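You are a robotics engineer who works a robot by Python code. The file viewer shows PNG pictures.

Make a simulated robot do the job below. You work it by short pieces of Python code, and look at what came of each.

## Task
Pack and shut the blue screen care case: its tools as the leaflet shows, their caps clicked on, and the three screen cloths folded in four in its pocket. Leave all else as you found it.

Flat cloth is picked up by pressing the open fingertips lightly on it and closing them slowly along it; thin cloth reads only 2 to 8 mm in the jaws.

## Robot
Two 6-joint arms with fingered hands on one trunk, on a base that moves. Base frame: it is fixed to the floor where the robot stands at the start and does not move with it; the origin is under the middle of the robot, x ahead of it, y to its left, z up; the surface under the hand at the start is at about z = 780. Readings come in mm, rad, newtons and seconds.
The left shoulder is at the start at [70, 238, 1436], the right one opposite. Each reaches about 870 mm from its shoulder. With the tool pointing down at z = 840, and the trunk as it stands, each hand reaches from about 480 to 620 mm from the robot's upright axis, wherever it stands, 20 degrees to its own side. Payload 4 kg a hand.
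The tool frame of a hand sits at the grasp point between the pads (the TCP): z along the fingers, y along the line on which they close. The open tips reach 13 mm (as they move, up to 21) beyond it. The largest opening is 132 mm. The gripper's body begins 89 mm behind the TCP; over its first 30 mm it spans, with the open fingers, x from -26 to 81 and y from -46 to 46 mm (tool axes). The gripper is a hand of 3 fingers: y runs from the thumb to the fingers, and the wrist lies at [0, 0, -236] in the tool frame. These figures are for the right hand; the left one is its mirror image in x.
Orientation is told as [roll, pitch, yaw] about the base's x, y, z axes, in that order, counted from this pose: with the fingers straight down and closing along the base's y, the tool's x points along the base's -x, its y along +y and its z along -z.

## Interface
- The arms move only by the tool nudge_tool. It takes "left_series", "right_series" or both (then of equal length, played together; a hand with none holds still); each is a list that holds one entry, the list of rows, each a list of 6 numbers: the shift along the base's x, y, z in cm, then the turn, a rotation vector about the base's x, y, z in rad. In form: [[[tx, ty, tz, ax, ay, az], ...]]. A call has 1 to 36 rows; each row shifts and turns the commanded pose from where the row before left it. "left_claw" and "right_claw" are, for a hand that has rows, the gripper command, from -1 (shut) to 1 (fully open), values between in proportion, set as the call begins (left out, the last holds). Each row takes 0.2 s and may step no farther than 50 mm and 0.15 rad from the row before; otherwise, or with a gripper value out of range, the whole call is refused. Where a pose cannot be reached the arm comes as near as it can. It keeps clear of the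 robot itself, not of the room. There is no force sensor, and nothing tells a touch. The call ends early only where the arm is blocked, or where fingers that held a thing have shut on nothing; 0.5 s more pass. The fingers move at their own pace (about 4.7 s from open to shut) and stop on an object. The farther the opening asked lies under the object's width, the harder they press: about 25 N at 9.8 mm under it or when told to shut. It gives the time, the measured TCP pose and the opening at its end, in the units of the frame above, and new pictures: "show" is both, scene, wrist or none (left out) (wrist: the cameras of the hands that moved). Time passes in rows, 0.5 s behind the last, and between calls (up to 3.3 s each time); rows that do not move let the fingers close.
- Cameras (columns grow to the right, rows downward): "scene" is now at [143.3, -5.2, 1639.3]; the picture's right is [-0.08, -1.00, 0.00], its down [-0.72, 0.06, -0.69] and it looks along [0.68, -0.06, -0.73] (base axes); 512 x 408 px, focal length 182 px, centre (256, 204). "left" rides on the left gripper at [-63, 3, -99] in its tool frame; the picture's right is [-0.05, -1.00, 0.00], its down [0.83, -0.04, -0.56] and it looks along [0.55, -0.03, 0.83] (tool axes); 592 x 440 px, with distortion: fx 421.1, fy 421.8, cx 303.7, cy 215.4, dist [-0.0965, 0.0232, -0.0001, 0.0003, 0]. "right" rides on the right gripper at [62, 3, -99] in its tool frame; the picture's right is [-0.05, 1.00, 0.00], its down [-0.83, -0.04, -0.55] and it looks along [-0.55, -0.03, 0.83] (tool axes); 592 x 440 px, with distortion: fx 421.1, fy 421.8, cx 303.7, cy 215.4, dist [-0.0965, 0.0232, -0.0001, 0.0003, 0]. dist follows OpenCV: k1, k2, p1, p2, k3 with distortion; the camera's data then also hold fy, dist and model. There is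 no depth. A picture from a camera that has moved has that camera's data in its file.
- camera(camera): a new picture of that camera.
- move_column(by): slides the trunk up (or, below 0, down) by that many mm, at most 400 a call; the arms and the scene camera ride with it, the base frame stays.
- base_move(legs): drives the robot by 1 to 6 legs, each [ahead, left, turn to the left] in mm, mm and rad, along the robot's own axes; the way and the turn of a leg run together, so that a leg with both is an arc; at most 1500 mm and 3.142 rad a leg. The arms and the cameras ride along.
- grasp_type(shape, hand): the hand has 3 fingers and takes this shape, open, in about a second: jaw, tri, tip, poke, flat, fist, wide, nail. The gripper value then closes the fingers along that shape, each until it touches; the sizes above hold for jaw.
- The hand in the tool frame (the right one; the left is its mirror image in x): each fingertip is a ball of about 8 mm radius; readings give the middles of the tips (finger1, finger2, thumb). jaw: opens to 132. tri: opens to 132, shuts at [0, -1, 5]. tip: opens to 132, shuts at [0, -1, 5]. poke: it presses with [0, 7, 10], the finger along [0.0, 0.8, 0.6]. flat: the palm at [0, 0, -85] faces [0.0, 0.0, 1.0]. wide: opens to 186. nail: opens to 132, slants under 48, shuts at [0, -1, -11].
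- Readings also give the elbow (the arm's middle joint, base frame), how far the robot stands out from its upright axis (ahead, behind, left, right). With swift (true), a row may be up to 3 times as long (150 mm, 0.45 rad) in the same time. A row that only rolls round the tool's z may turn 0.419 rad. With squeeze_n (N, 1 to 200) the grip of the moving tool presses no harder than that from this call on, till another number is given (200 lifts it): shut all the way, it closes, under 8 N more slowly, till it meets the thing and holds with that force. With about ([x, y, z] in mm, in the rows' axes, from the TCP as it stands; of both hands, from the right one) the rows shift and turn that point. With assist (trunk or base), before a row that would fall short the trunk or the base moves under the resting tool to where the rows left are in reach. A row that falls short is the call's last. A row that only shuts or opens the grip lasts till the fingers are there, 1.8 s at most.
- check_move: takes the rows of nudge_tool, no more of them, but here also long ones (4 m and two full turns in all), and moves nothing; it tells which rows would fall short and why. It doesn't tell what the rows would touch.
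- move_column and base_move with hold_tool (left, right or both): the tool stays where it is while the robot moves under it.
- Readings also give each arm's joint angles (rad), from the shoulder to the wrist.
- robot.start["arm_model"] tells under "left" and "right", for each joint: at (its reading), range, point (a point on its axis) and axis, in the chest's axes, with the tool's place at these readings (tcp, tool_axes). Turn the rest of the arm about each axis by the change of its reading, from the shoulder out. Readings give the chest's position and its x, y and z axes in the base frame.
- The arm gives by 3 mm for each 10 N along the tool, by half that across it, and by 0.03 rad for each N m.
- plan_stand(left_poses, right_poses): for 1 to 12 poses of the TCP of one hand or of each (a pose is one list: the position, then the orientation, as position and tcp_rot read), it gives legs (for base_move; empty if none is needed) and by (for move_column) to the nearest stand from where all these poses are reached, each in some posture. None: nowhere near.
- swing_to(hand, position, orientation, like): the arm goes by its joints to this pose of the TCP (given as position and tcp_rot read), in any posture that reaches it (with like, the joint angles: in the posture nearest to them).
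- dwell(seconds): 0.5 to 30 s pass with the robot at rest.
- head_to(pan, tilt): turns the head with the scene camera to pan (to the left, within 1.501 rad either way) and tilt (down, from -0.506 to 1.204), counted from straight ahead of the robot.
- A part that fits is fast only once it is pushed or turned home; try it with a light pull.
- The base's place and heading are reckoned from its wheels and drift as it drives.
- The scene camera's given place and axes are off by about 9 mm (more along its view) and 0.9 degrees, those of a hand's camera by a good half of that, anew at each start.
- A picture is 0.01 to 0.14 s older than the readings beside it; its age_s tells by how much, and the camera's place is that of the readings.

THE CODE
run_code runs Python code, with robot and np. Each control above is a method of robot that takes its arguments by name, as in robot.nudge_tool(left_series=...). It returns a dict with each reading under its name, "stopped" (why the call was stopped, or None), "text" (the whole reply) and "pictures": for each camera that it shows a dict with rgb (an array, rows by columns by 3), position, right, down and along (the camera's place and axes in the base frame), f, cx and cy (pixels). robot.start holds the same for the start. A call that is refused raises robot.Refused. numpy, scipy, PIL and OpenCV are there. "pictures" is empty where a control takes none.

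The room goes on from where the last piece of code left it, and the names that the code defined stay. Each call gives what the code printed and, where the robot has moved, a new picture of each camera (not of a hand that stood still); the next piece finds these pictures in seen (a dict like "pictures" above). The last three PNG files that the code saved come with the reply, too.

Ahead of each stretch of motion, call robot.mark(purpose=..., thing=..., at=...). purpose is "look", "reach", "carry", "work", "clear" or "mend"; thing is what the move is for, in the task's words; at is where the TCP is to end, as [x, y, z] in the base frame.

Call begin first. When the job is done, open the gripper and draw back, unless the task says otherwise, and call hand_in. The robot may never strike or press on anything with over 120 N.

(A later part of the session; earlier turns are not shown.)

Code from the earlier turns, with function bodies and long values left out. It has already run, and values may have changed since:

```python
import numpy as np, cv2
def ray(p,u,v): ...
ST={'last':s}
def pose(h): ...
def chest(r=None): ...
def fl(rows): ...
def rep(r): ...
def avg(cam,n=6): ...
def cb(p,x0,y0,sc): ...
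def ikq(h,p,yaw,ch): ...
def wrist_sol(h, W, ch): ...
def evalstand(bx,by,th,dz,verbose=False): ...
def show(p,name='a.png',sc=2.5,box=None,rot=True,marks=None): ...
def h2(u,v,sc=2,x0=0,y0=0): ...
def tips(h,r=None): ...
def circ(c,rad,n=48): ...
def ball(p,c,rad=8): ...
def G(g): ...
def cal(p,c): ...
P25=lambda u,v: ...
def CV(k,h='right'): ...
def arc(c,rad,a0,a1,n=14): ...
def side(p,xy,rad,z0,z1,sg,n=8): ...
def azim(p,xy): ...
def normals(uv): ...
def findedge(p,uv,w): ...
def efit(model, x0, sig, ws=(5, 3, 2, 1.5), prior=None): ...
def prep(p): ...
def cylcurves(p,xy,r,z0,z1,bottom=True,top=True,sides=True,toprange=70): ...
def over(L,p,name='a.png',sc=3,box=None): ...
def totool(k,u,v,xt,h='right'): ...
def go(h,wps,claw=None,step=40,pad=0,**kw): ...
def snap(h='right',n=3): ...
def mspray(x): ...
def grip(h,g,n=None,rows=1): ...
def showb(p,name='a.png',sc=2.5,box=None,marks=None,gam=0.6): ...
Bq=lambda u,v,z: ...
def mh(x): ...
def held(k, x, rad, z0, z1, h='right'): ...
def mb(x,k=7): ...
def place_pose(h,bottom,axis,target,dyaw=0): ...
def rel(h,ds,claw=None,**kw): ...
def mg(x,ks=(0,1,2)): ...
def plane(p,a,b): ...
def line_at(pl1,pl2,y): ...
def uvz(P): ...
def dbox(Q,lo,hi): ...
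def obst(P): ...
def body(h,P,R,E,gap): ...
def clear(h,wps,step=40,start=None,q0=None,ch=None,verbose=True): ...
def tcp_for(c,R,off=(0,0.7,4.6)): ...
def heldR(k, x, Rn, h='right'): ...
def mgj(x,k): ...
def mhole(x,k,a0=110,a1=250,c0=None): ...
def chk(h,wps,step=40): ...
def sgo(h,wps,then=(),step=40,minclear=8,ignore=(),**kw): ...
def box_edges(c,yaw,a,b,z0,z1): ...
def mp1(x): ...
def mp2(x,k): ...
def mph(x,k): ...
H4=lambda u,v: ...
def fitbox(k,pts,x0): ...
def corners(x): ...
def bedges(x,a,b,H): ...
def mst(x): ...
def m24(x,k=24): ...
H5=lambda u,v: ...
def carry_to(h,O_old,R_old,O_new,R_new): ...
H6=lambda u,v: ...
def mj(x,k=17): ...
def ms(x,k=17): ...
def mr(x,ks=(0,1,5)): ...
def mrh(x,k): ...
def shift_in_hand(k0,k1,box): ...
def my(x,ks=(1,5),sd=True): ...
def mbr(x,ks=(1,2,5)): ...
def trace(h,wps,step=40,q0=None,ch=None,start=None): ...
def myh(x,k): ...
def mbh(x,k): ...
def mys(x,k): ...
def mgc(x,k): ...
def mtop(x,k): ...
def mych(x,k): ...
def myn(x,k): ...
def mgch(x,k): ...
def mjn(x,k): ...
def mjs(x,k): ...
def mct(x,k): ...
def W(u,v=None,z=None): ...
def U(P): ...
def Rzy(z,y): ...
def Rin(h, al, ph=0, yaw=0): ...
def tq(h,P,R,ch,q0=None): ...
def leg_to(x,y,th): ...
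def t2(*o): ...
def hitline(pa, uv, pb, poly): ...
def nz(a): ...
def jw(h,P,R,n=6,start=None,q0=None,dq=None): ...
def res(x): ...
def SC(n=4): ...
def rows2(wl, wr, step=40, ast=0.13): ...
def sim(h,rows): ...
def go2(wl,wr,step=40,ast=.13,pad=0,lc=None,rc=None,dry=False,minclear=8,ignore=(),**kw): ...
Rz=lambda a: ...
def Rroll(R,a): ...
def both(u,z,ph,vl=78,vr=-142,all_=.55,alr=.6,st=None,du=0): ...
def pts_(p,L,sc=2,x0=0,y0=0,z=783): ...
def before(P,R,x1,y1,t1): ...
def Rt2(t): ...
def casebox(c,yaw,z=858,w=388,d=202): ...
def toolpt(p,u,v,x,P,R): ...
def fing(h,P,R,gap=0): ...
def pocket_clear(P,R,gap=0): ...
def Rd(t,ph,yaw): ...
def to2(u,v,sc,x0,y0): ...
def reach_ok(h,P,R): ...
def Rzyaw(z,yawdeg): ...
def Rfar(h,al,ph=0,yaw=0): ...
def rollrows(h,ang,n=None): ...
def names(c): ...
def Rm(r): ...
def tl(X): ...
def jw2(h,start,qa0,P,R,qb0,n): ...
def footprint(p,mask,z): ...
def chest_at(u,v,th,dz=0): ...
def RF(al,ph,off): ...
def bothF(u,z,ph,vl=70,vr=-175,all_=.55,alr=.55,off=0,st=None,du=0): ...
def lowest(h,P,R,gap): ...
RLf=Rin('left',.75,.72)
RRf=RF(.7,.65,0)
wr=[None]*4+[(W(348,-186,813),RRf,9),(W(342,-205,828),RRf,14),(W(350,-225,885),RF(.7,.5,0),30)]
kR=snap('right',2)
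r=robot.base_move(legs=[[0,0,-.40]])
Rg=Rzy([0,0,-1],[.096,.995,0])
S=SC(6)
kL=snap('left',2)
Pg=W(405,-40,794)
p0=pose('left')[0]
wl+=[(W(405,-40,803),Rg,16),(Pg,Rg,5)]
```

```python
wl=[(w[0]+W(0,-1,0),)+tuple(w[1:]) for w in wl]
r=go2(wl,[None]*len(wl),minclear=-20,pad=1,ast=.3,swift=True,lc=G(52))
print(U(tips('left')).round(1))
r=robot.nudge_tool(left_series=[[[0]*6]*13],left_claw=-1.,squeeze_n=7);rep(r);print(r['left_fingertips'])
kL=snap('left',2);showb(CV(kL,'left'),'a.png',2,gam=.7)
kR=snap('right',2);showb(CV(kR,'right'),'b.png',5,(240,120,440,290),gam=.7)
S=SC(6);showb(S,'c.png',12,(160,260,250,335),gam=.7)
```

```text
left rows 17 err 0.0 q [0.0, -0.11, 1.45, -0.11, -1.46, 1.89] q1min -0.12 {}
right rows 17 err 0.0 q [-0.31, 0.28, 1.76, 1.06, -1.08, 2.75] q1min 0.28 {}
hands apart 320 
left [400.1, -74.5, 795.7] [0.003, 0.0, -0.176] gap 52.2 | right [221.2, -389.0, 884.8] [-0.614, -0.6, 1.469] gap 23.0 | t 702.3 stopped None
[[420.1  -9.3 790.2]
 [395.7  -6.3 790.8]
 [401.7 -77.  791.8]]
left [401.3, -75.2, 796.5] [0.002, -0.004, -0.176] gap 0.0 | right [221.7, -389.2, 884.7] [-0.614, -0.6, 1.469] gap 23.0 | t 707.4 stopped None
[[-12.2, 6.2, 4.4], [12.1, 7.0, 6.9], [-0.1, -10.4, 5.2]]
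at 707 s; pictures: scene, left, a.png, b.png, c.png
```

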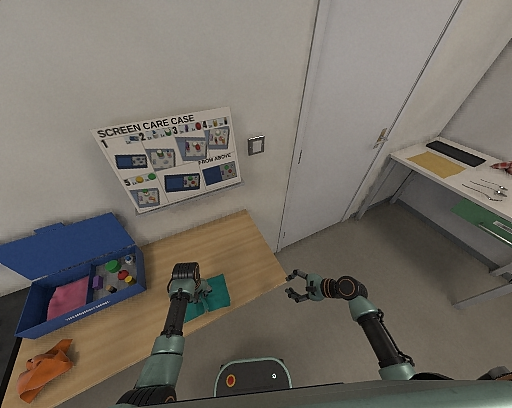

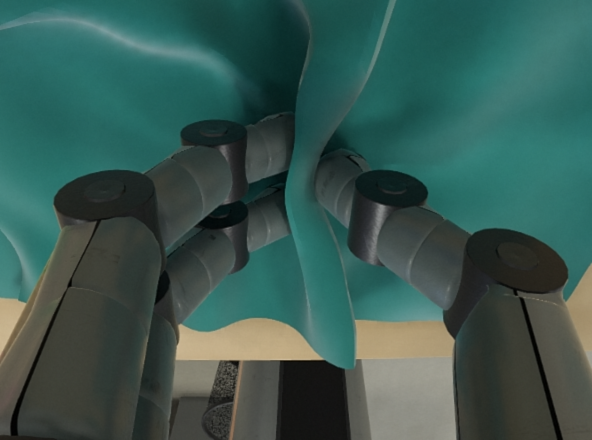

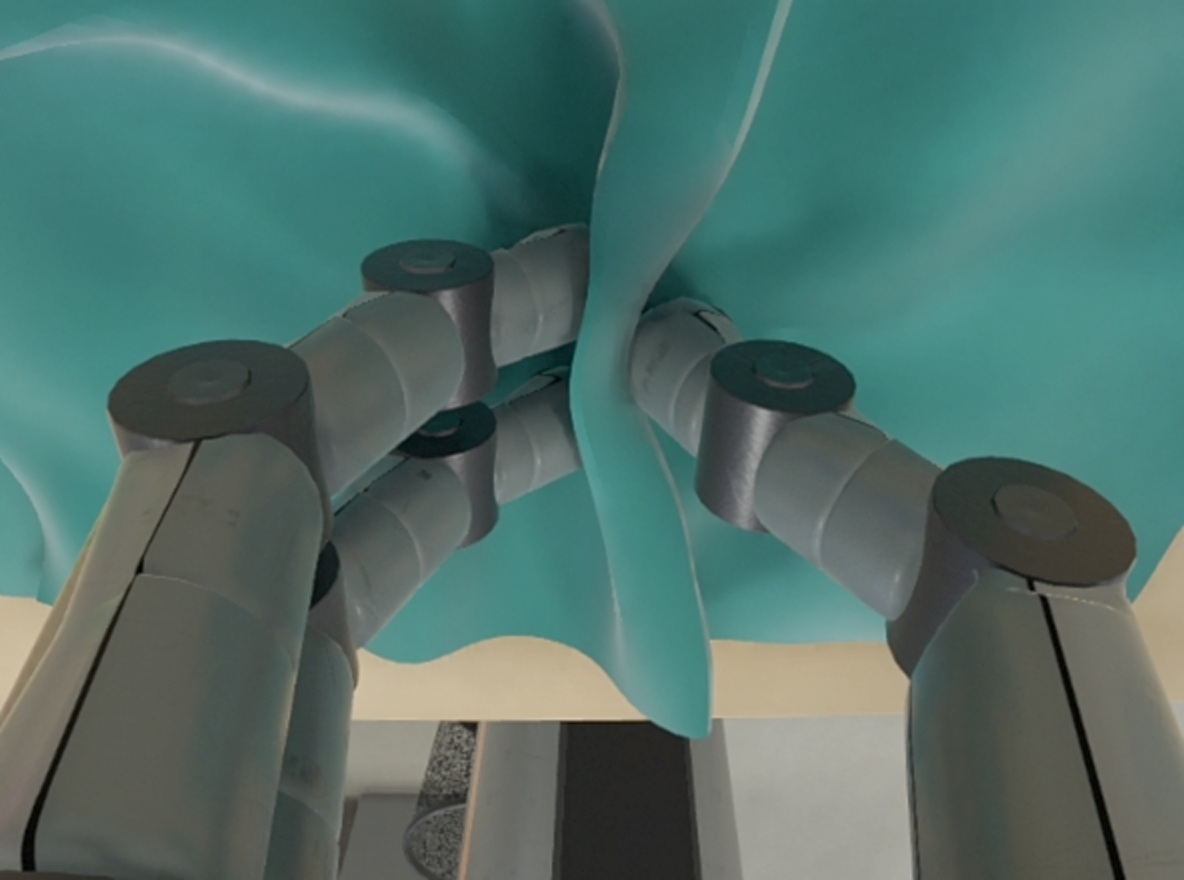

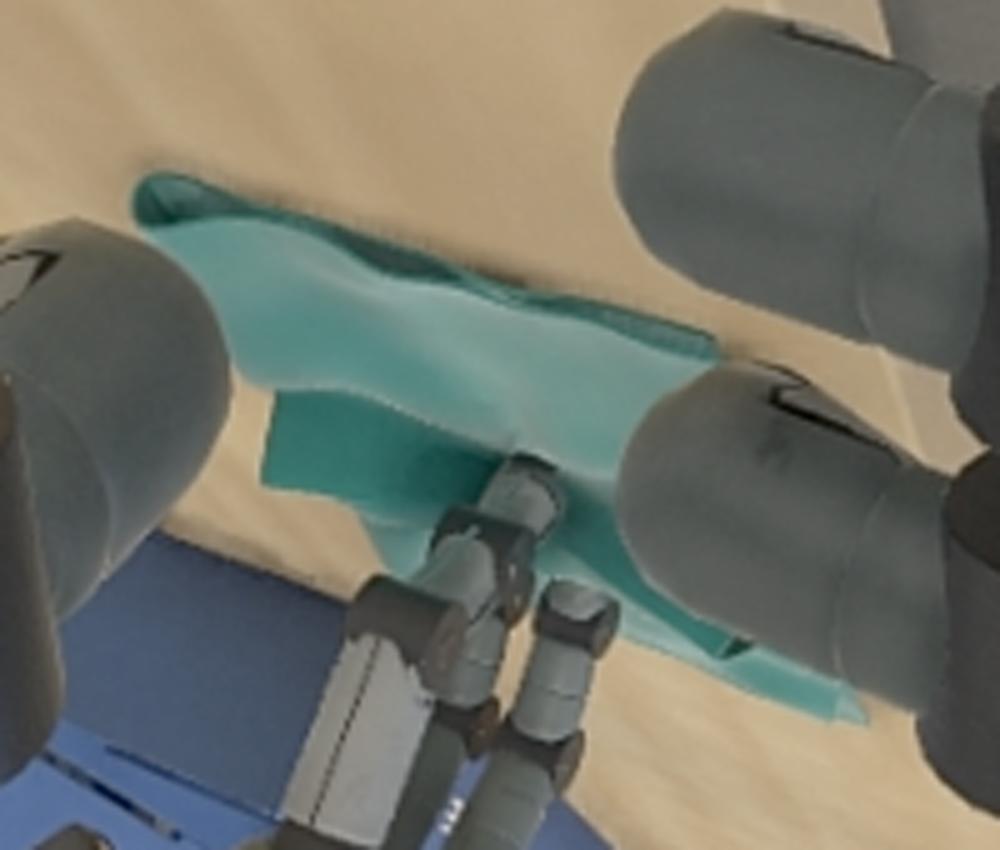

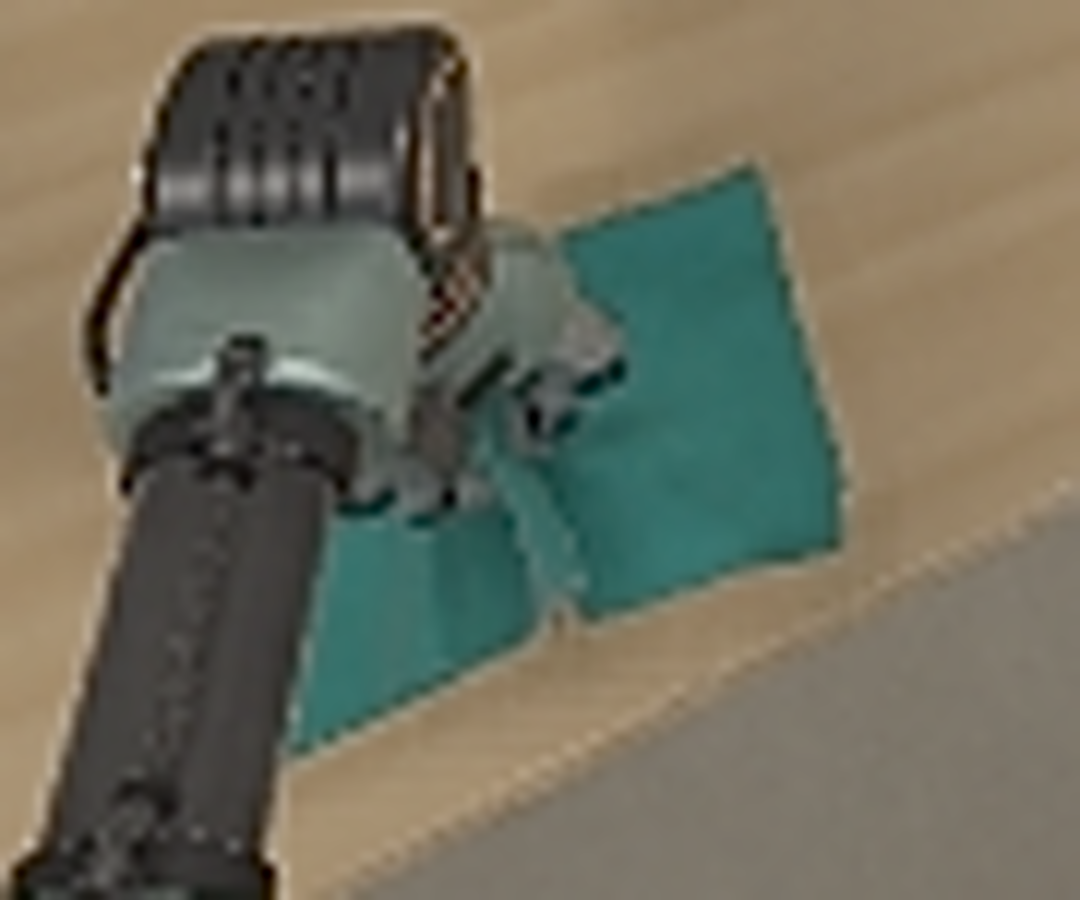

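```python
robot.mark(purpose='work',thing='teal screen cloth (second fold)',at=W(465,-100,1020).tolist())
wl=[(W(405,-41,797),Rg,1),(W(405,-41,850),Rg,14),(W(407,-42,900),Rd(.05,0,-.1),17),(W(418,-52,950),Rd(.22,0,-.15),20),(W(455,-92,1022),Rd(.5,0,-.26),25)]
r=go2(wl,[None]*len(wl),minclear=-20,lc=-1,squeeze_n=25,pad=2)
S=SC(6);showb(S,'c.png',14,(170,235,250,315),gam=.7)
kL=snap('left',2);showb(CV(kL,'left'),'a.png',2,gam=.7)
```

```text
left rows 18 err 0.0 q [0.21, 0.17, 1.83, 0.7, -1.89, 1.97] q1min -0.13 {}
right rows 18 err 0.0 q [-0.3, 0.28, 1.76, 1.05, -1.08, 2.75] q1min 0.28 {}
hands apart 320 
left [445.0, -126.7, 1020.2] [-0.499, 0.002, -0.342] gap 0.0 | right [221.7, -388.7, 884.9] [-0.614, -0.6, 1.469] gap 23.0 | t 711.3 stopped None
at 713 s; pictures: scene, left, c.png, a.png
```

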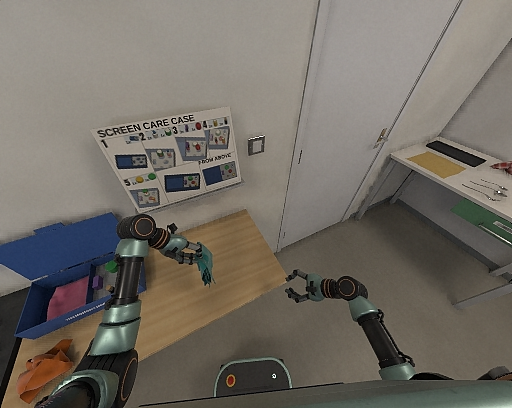

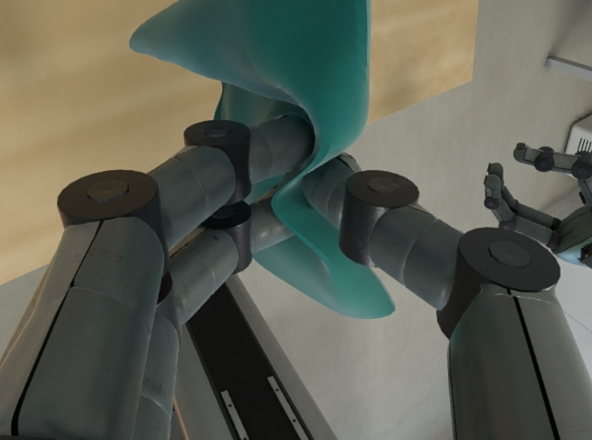

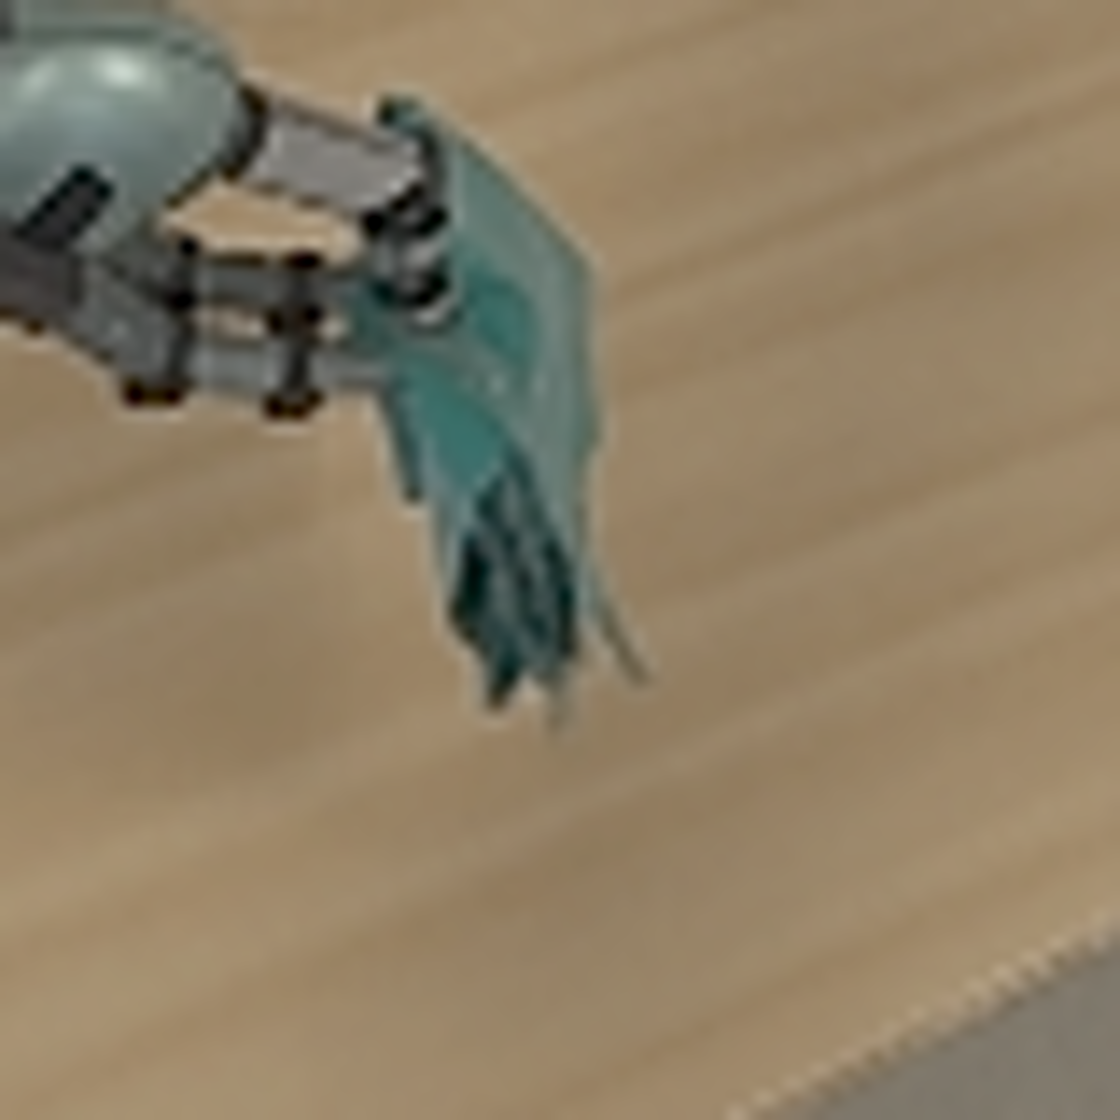

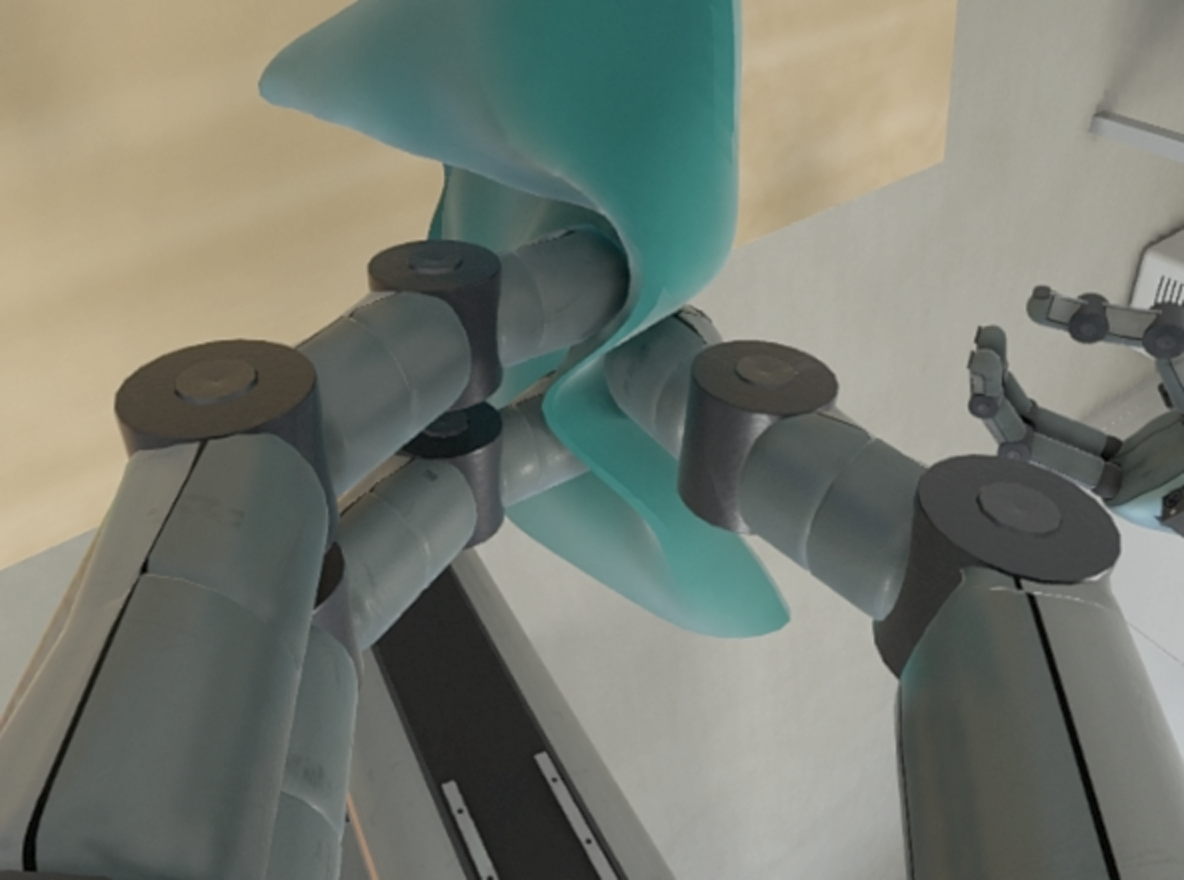

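```python
robot.mark(purpose='carry',thing='teal screen cloth',at=W(660,494,815).tolist())
r=robot.base_move(legs=[leg_to(*W(100,205,0)[:2],-.22)]);rep(r);print(r['robot x, y, heading'],U(pose('left')[0]),U(pose('right')[0]))
kL=snap('left',3);S=SC(6)
showb(CV(kL,'left'),'a.png',2,gam=.7);showb(S,'c.png',8,(120,190,270,310),gam=.7)
```

```text
left [615.4, 261.5, 1019.3] [-0.499, 0.004, -0.075] gap 0.0 | right [469.1, -50.2, 884.9] [-0.613, -0.599, 1.735] gap 23.0 | t 715.5 stopped None
[118.0, 202.0, -0.224] [ 592.2  310.4 1019.3] [471.6 -12.1 884.9]
at 718 s; pictures: scene, right, left, a.png, c.png
```

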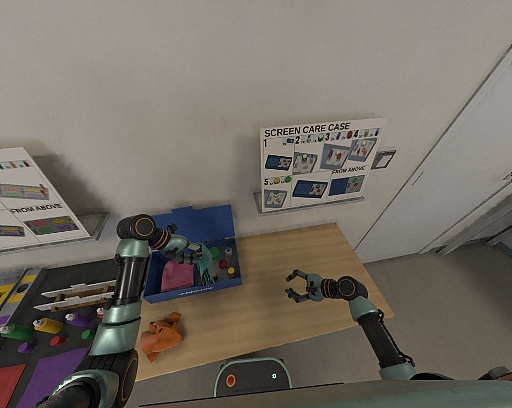

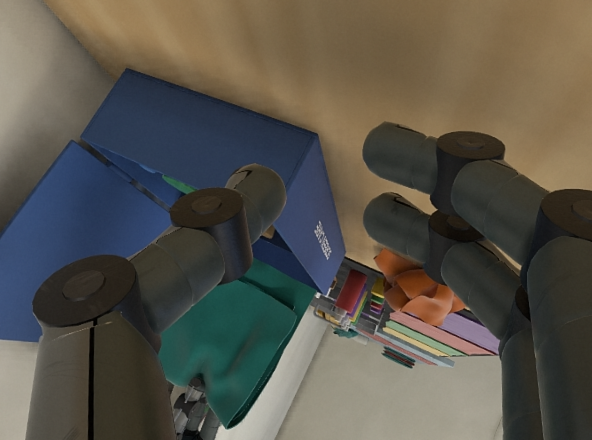

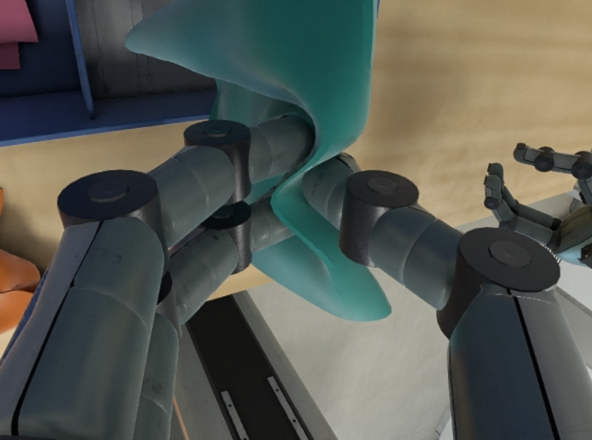

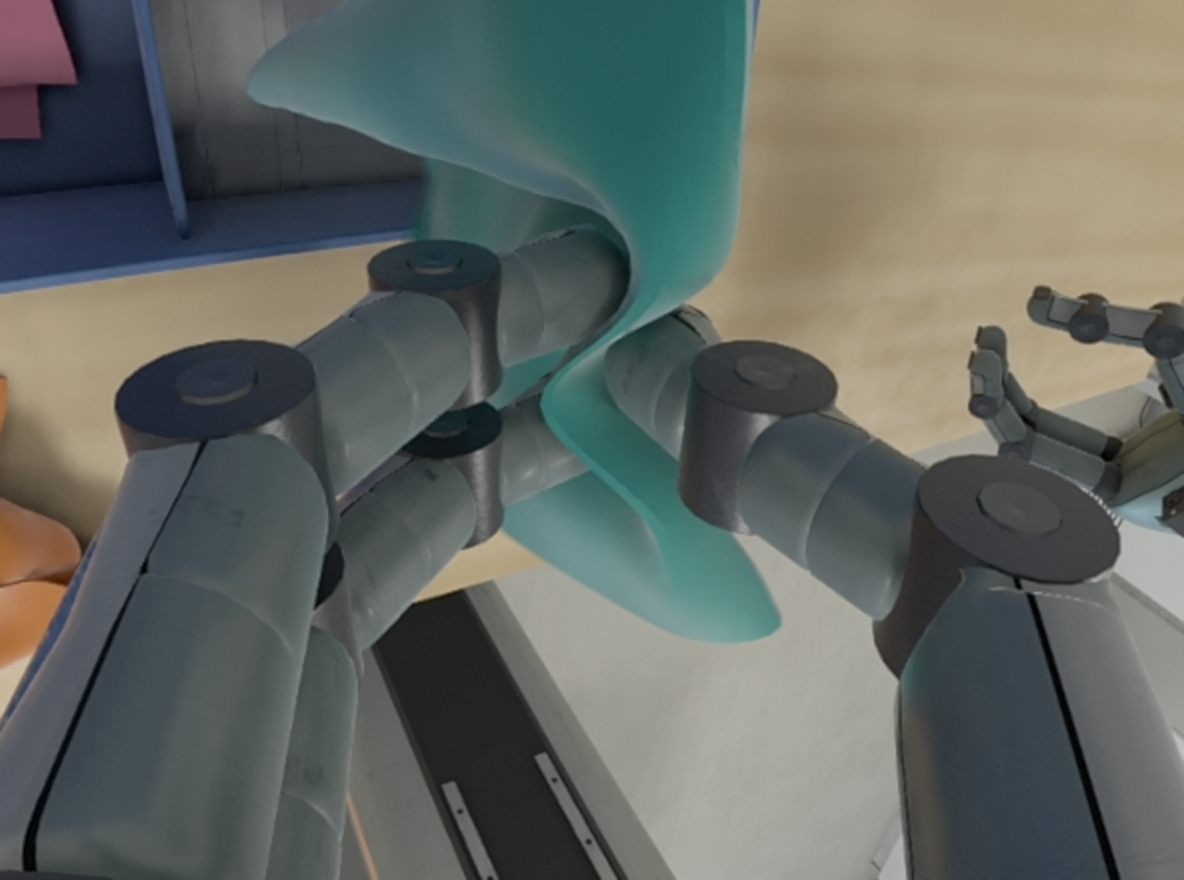

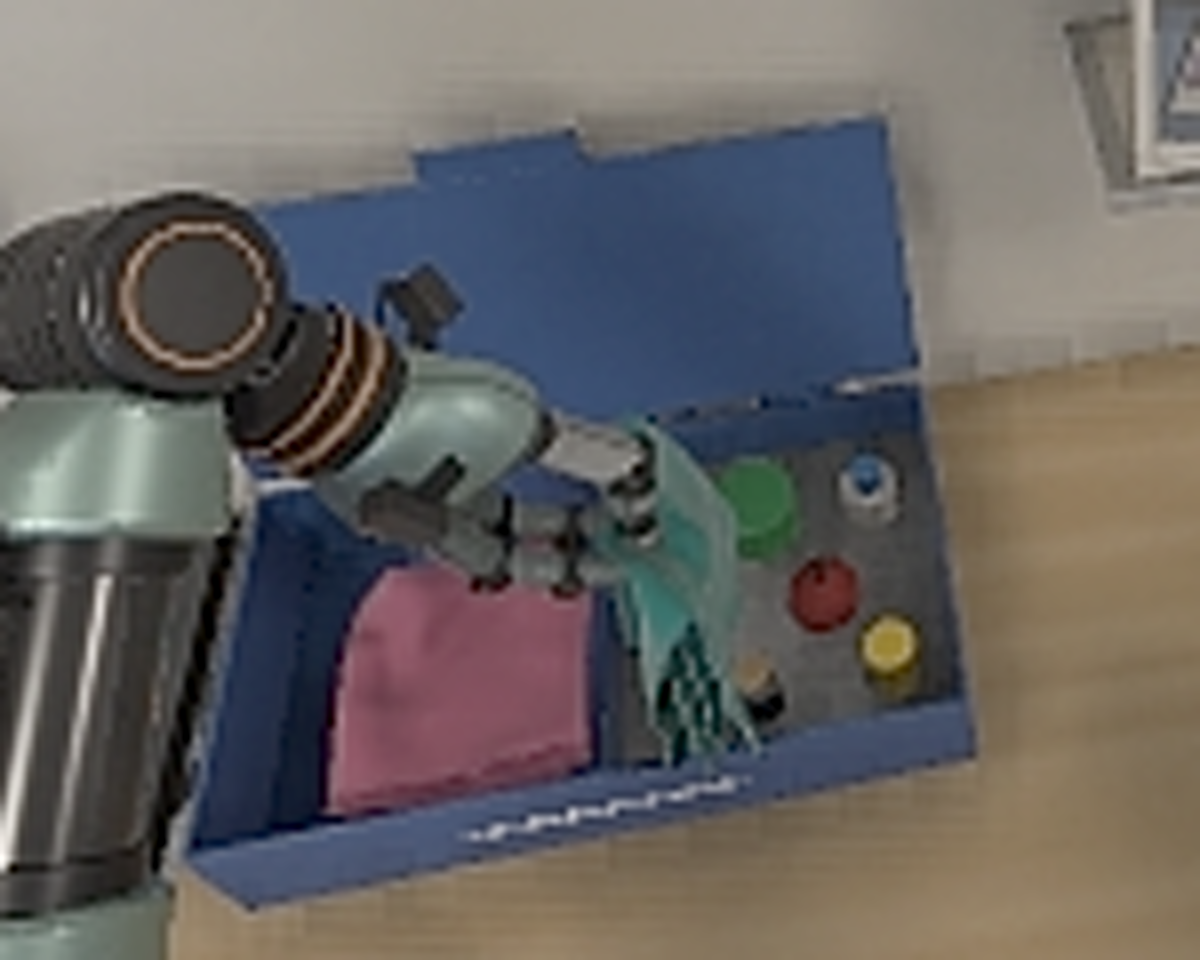

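```python
pL=CV(kL,'left')
pts_(pL,dict(div0=(185,234),div1=(143,0)),z=848)
pts_(pL,dict(rim0=(0,292),rim1=(400,235)),z=858);pts_(pL,dict(pinktop=(77,83)),z=796)
pts_(S,dict(FR=(975,755),FL=(252,912)),8,120,190,z=780)
pts_(S,dict(FRt=(968,698),FLt=(185,858),BRt=(920,375)),8,120,190,z=858)
kR=snap('right',3);showb(CV(kR,'right'),'a.png',4,(130,220,360,440),gam=.55)
```

```text
div0 [561. 356.]; div1 [624. 355.]; 
rim0 [556. 406.]; rim1 [555. 294.]; 
pinktop [596. 377.]; 
FR [556. 170.]; FL [559. 553.]; 
FRt [556. 169.]; FLt [562. 554.]; BRt [761. 166.];
at 718 s; pictures: a.png
```

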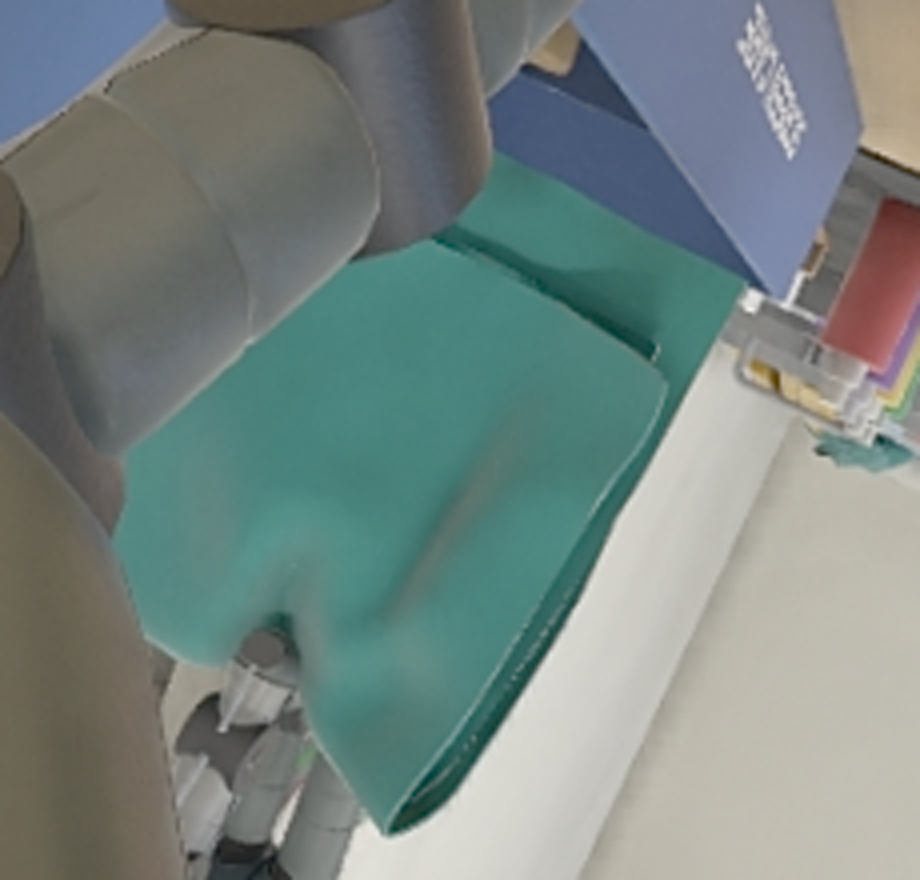

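```python
pR=CV(kR,'right')
def onv(p,uv,v):
    o,d=ray(p,*uv);o=U(o);d=U(d);return (o+d*(v-o[1])/d[1]).round()
print(U(pR['position']))
for n,uv in dict(nearC=(668,380),nearC2=(655,343),nearhem=(435,238),farC=(748,285),farhem=(495,152),top=(390,833),pinch=(280,625)).items():
    q=h2(*uv,4,130,220);print(n,[onv(pR,q,v).tolist() for v in (275,295,315)])
showb(S,'c.png',20,(190,240,230,295),gam=.7)
```

```text
[ 440.7 -122.3  919.6]
nearC [[524.0, 275.0, 912.0], [528.0, 295.0, 911.0], [532.0, 315.0, 911.0]]
nearC2 [[531.0, 275.0, 905.0], [535.0, 295.0, 904.0], [540.0, 315.0, 904.0]]
nearhem [[593.0, 275.0, 906.0], [600.0, 295.0, 905.0], [608.0, 315.0, 904.0]]
farC [[516.0, 275.0, 883.0], [520.0, 295.0, 882.0], [524.0, 315.0, 880.0]]
farhem [[589.0, 275.0, 880.0], [596.0, 295.0, 878.0], [604.0, 315.0, 876.0]]
top [[536.0, 275.0, 1030.0], [541.0, 295.0, 1036.0], [546.0, 315.0, 1041.0]]
pinch [[582.0, 275.0, 1003.0], [589.0, 295.0, 1007.0], [597.0, 315.0, 1012.0]]
at 718 s; pictures: c.png
```

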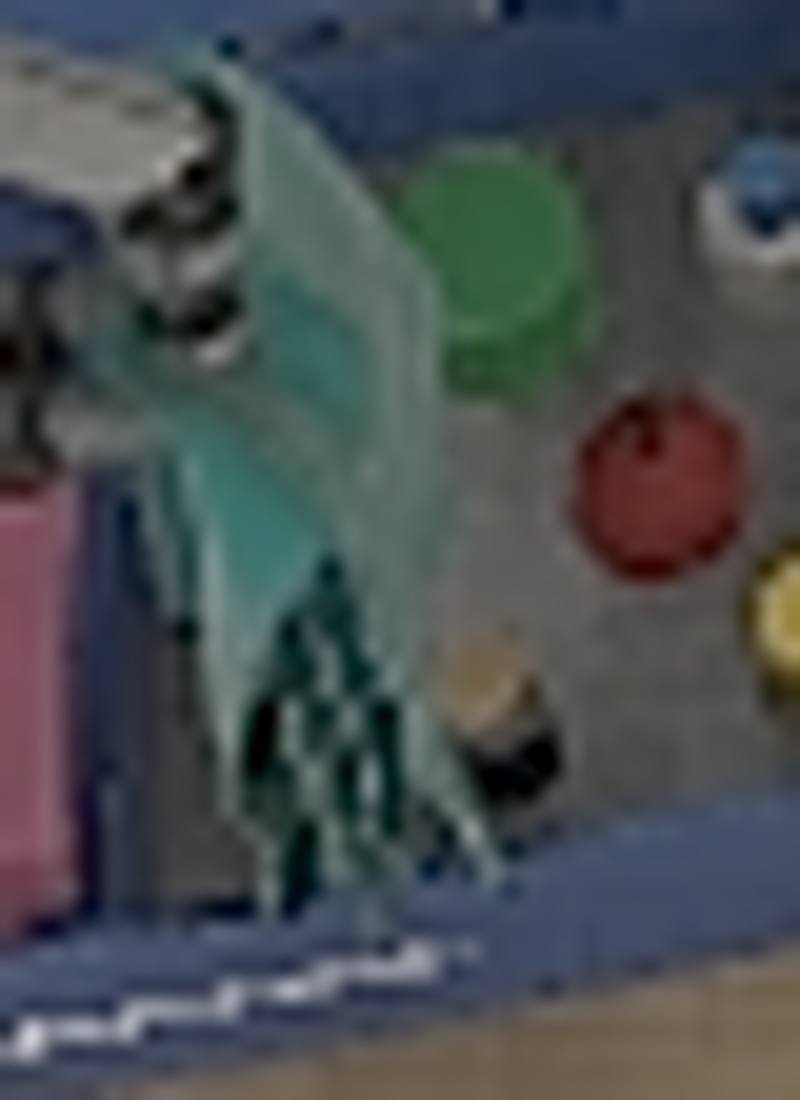

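```python
path=[(645,318,1003,.5),(659,340,968,.5),(660,370,926,.5),(660,404,892,.43),(660,444,862,.3),(660,476,842,.16)]
r=go2([(W(u,v,z),Rt2(t),18) for u,v,z,t in path],[None]*len(path),ignore=('case',),pad=1)
kL=snap('left',2);S=SC(6)
showb(CV(kL,'left'),'a.png',2,gam=.6);showb(S,'c.png',10,(135,225,245,315),gam=.6)
```

```text
left rows 20 err 0.0 q [0.36, 0.29, 1.08, 0.44, -1.46, 1.56] q1min 0.17 {'lid': (19, 18, 5), 'case': (13, 19, 6)}
right rows 20 err 0.0 q [-0.31, 0.28, 1.76, 1.06, -1.08, 2.75] q1min 0.28 {}
hands apart 356 
left [696.1, 420.6, 841.5] [-0.161, -0.002, -0.082] gap 0.0 | right [468.6, -50.8, 884.8] [-0.614, -0.599, 1.735] gap 23.0 | t 721.9 stopped None
at 722 s; pictures: scene, left, a.png, c.png
```

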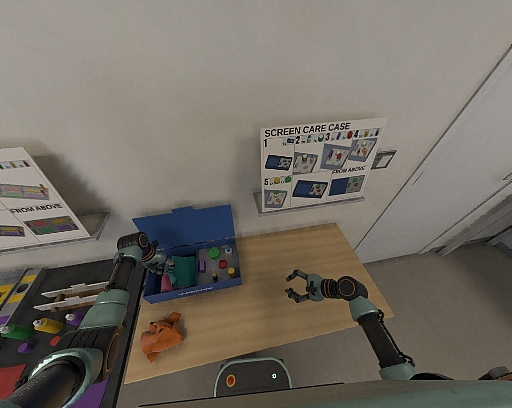

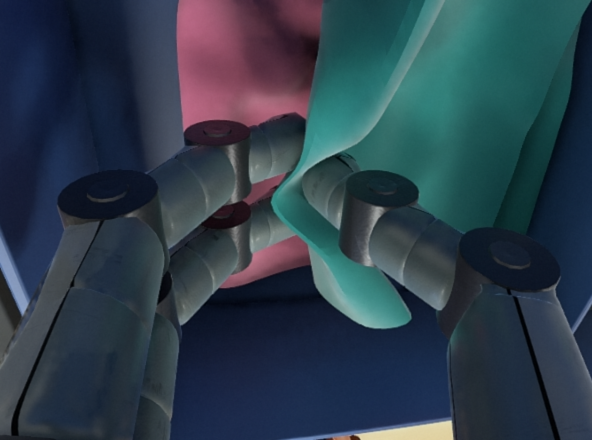

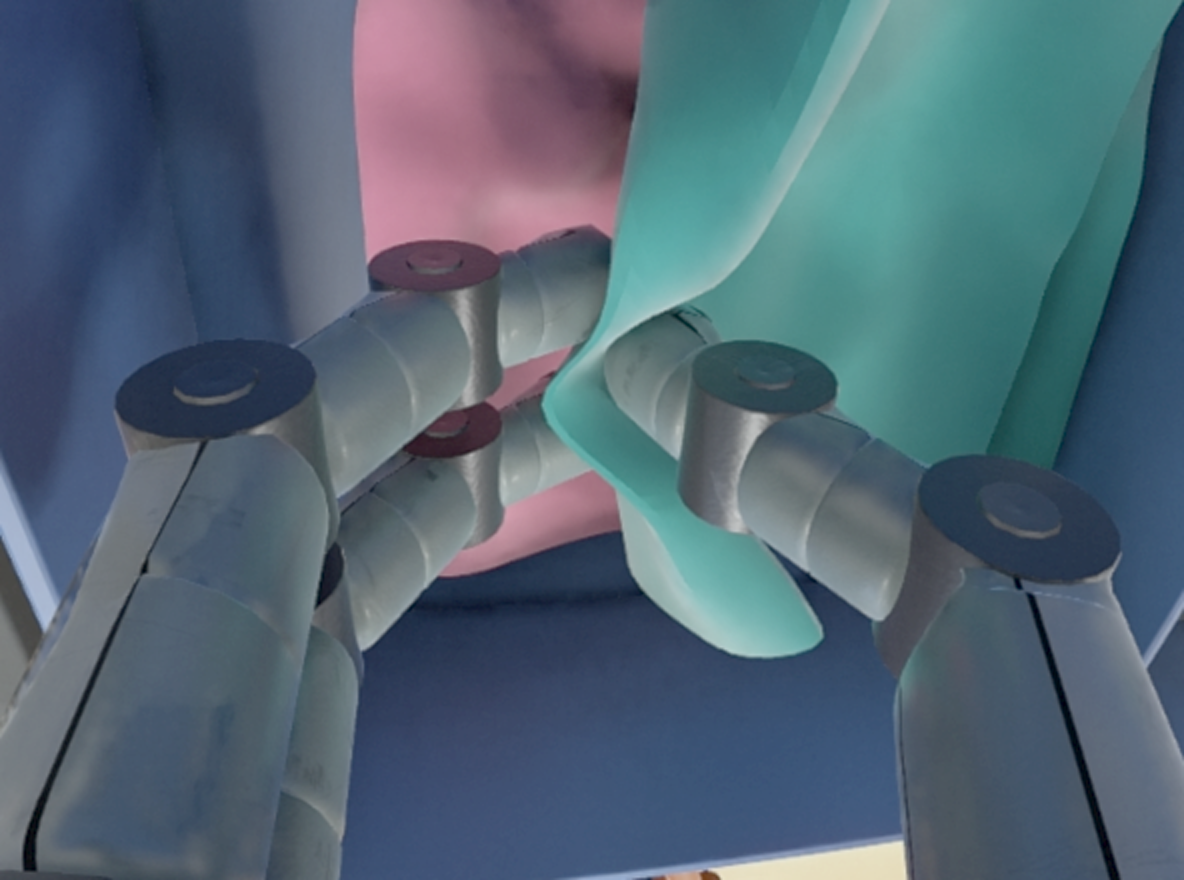

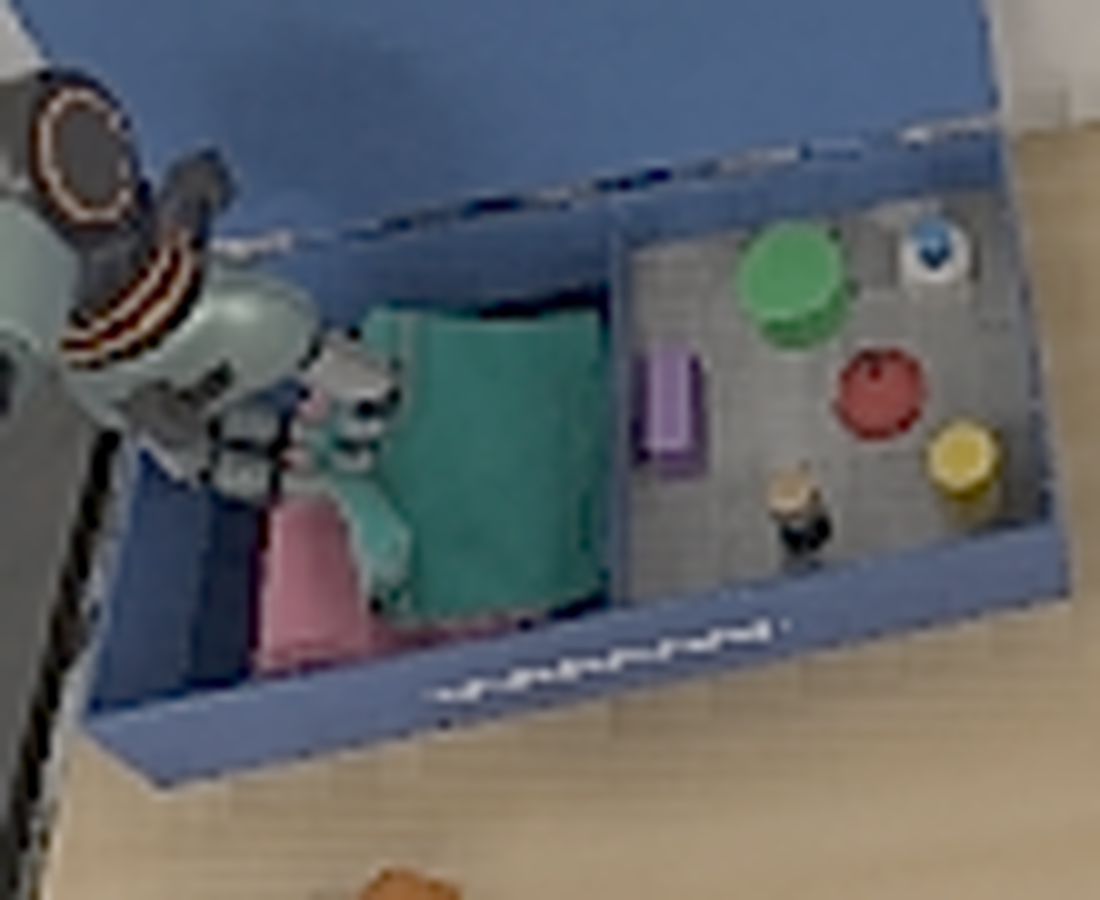

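```python
print(pocket_clear(W(659,497,820),Rt2(0),18),pocket_clear(W(659,489,831),Rt2(.07),0))
path=[(660,489,831,.07),(659,497,820,0)]
r=go2([(W(u,v,z),Rt2(t),8) for u,v,z,t in path],[None]*len(path),ignore=('case',),pad=0)
robot.mark(purpose='clear',thing='teal screen cloth',at=W(645,480,935).tolist())
r=go2([None]*4+[(W(659,497,844),Rt2(0),12),(W(656,494,890),Rt2(0),25),(W(640,482,940),Rt2(.08),30)],[None]*7,ignore=('case',),lc=G(18),pad=1)
kL=snap('left',2);S=SC(6)
showb(CV(kL,'left'),'a.png',2,gam=.6);showb(S,'c.png',10,(135,225,245,315),gam=.6)
```

```text
{'front': 75.5, 'back': 71.0, 'div': 77.9, 'left': -1.4} {'front': 76.0, 'back': 71.3, 'div': 81.0, 'left': 11.3}
left rows 5 err 0.0 q [0.38, 0.25, 1.01, 0.24, -1.41, 1.58] q1min 0.25 {'lid': (18, 2, 5), 'case': (0, 4, 6)}
right rows 5 err 0.0 q [-0.31, 0.28, 1.76, 1.06, -1.08, 2.75] q1min 0.28 {}
hands apart 486 
left [696.6, 441.2, 821.0] [0.002, 0.002, -0.082] gap 0.0 | right [468.6, -51.1, 884.7] [-0.614, -0.599, 1.735] gap 23.0 | t 723.2 stopped None
left rows 11 err 0.0 q [0.28, 0.35, 1.51, 0.43, -1.78, 1.71] q1min 0.25 {'lid': (18, 0, 5), 'case': (1, 3, 8)}
right rows 11 err 0.0 q [-0.31, 0.28, 1.76, 1.05, -1.08, 2.75] q1min 0.28 {}
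hands apart 479 
left [676.8, 428.1, 940.0] [-0.079, -0.002, -0.08] gap 17.3 | right [468.8, -51.0, 884.6] [-0.614, -0.599, 1.735] gap 23.0 | t 726.6 stopped None
at 727 s; pictures: scene, left, a.png, c.png
```

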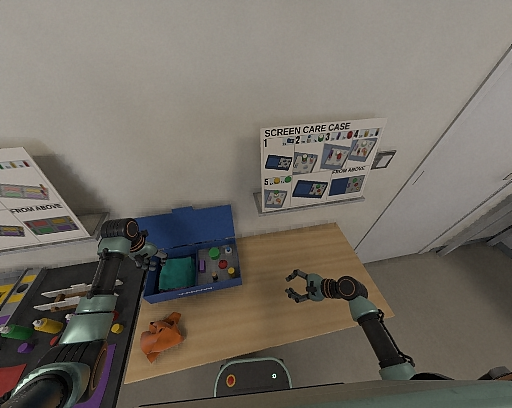

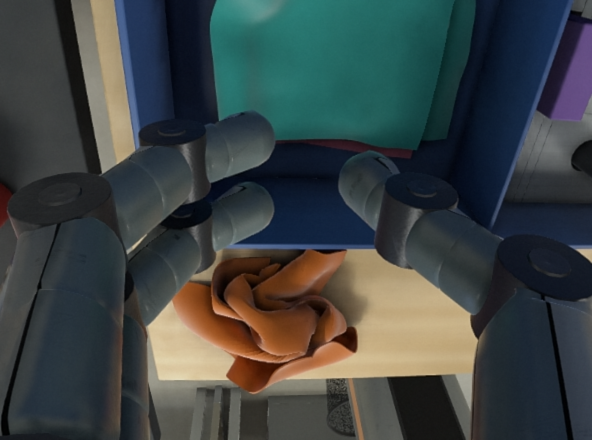

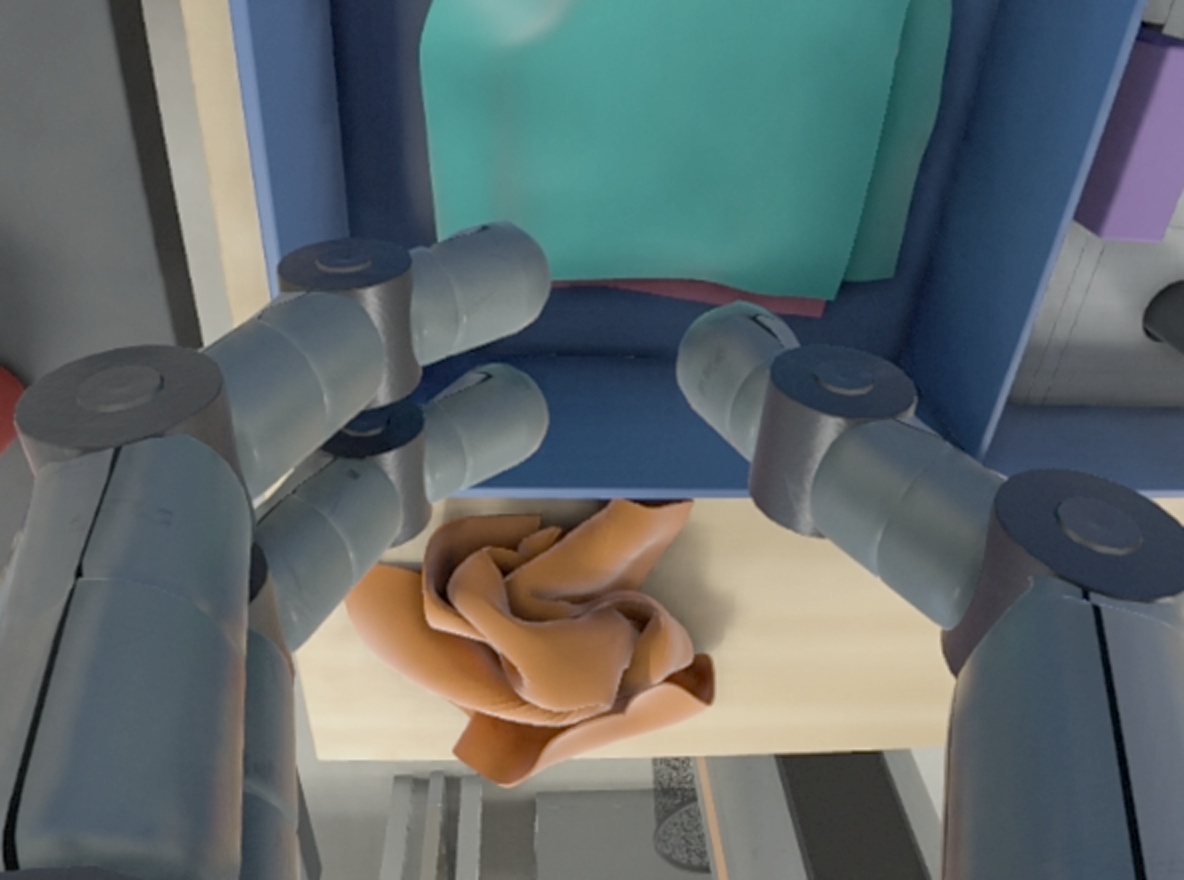

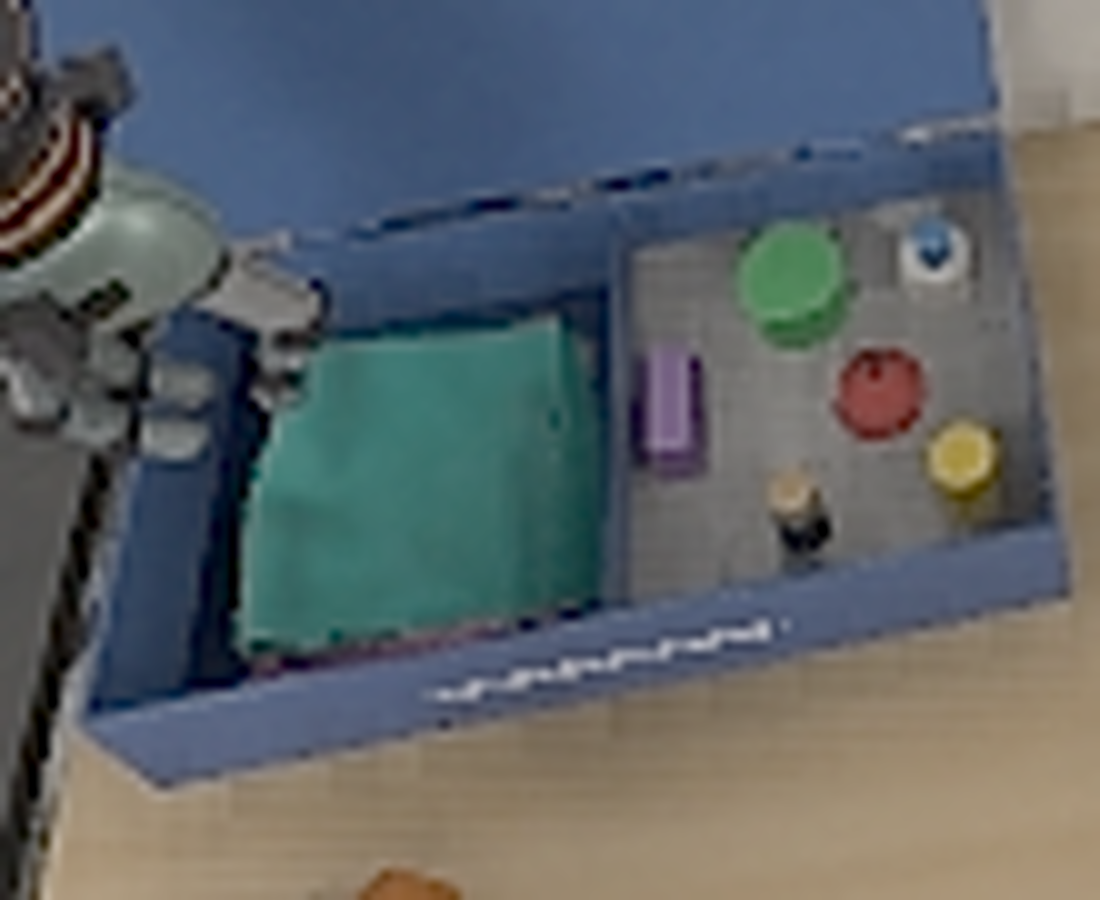

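```python
pL=CV(kL,'left');kOr2=kL
pts_(pL,dict(top=(835,298),topfar=(908,0),fold=(425,100)),z=807);pts_(pL,dict(low=(895,277),lowfar=(952,20)),z=797)
S=SC(12);So=S
showb(S,'c.png',18,(133,305,193,370),gam=.7)
kR=snap('right',4);kOrR=kR;showb(CV(kR,'right'),'b.png',9,(365,235,480,335),gam=.6)
showb(pL,'a.png',5.5,(165,240,365,400),gam=.7)
```

```text
top [594. 397.]; topfar [680. 394.]; fold [650. 521.]; 
low [597. 374.]; lowfar [675. 375.];
at 727 s; pictures: c.png, b.png, a.png
```

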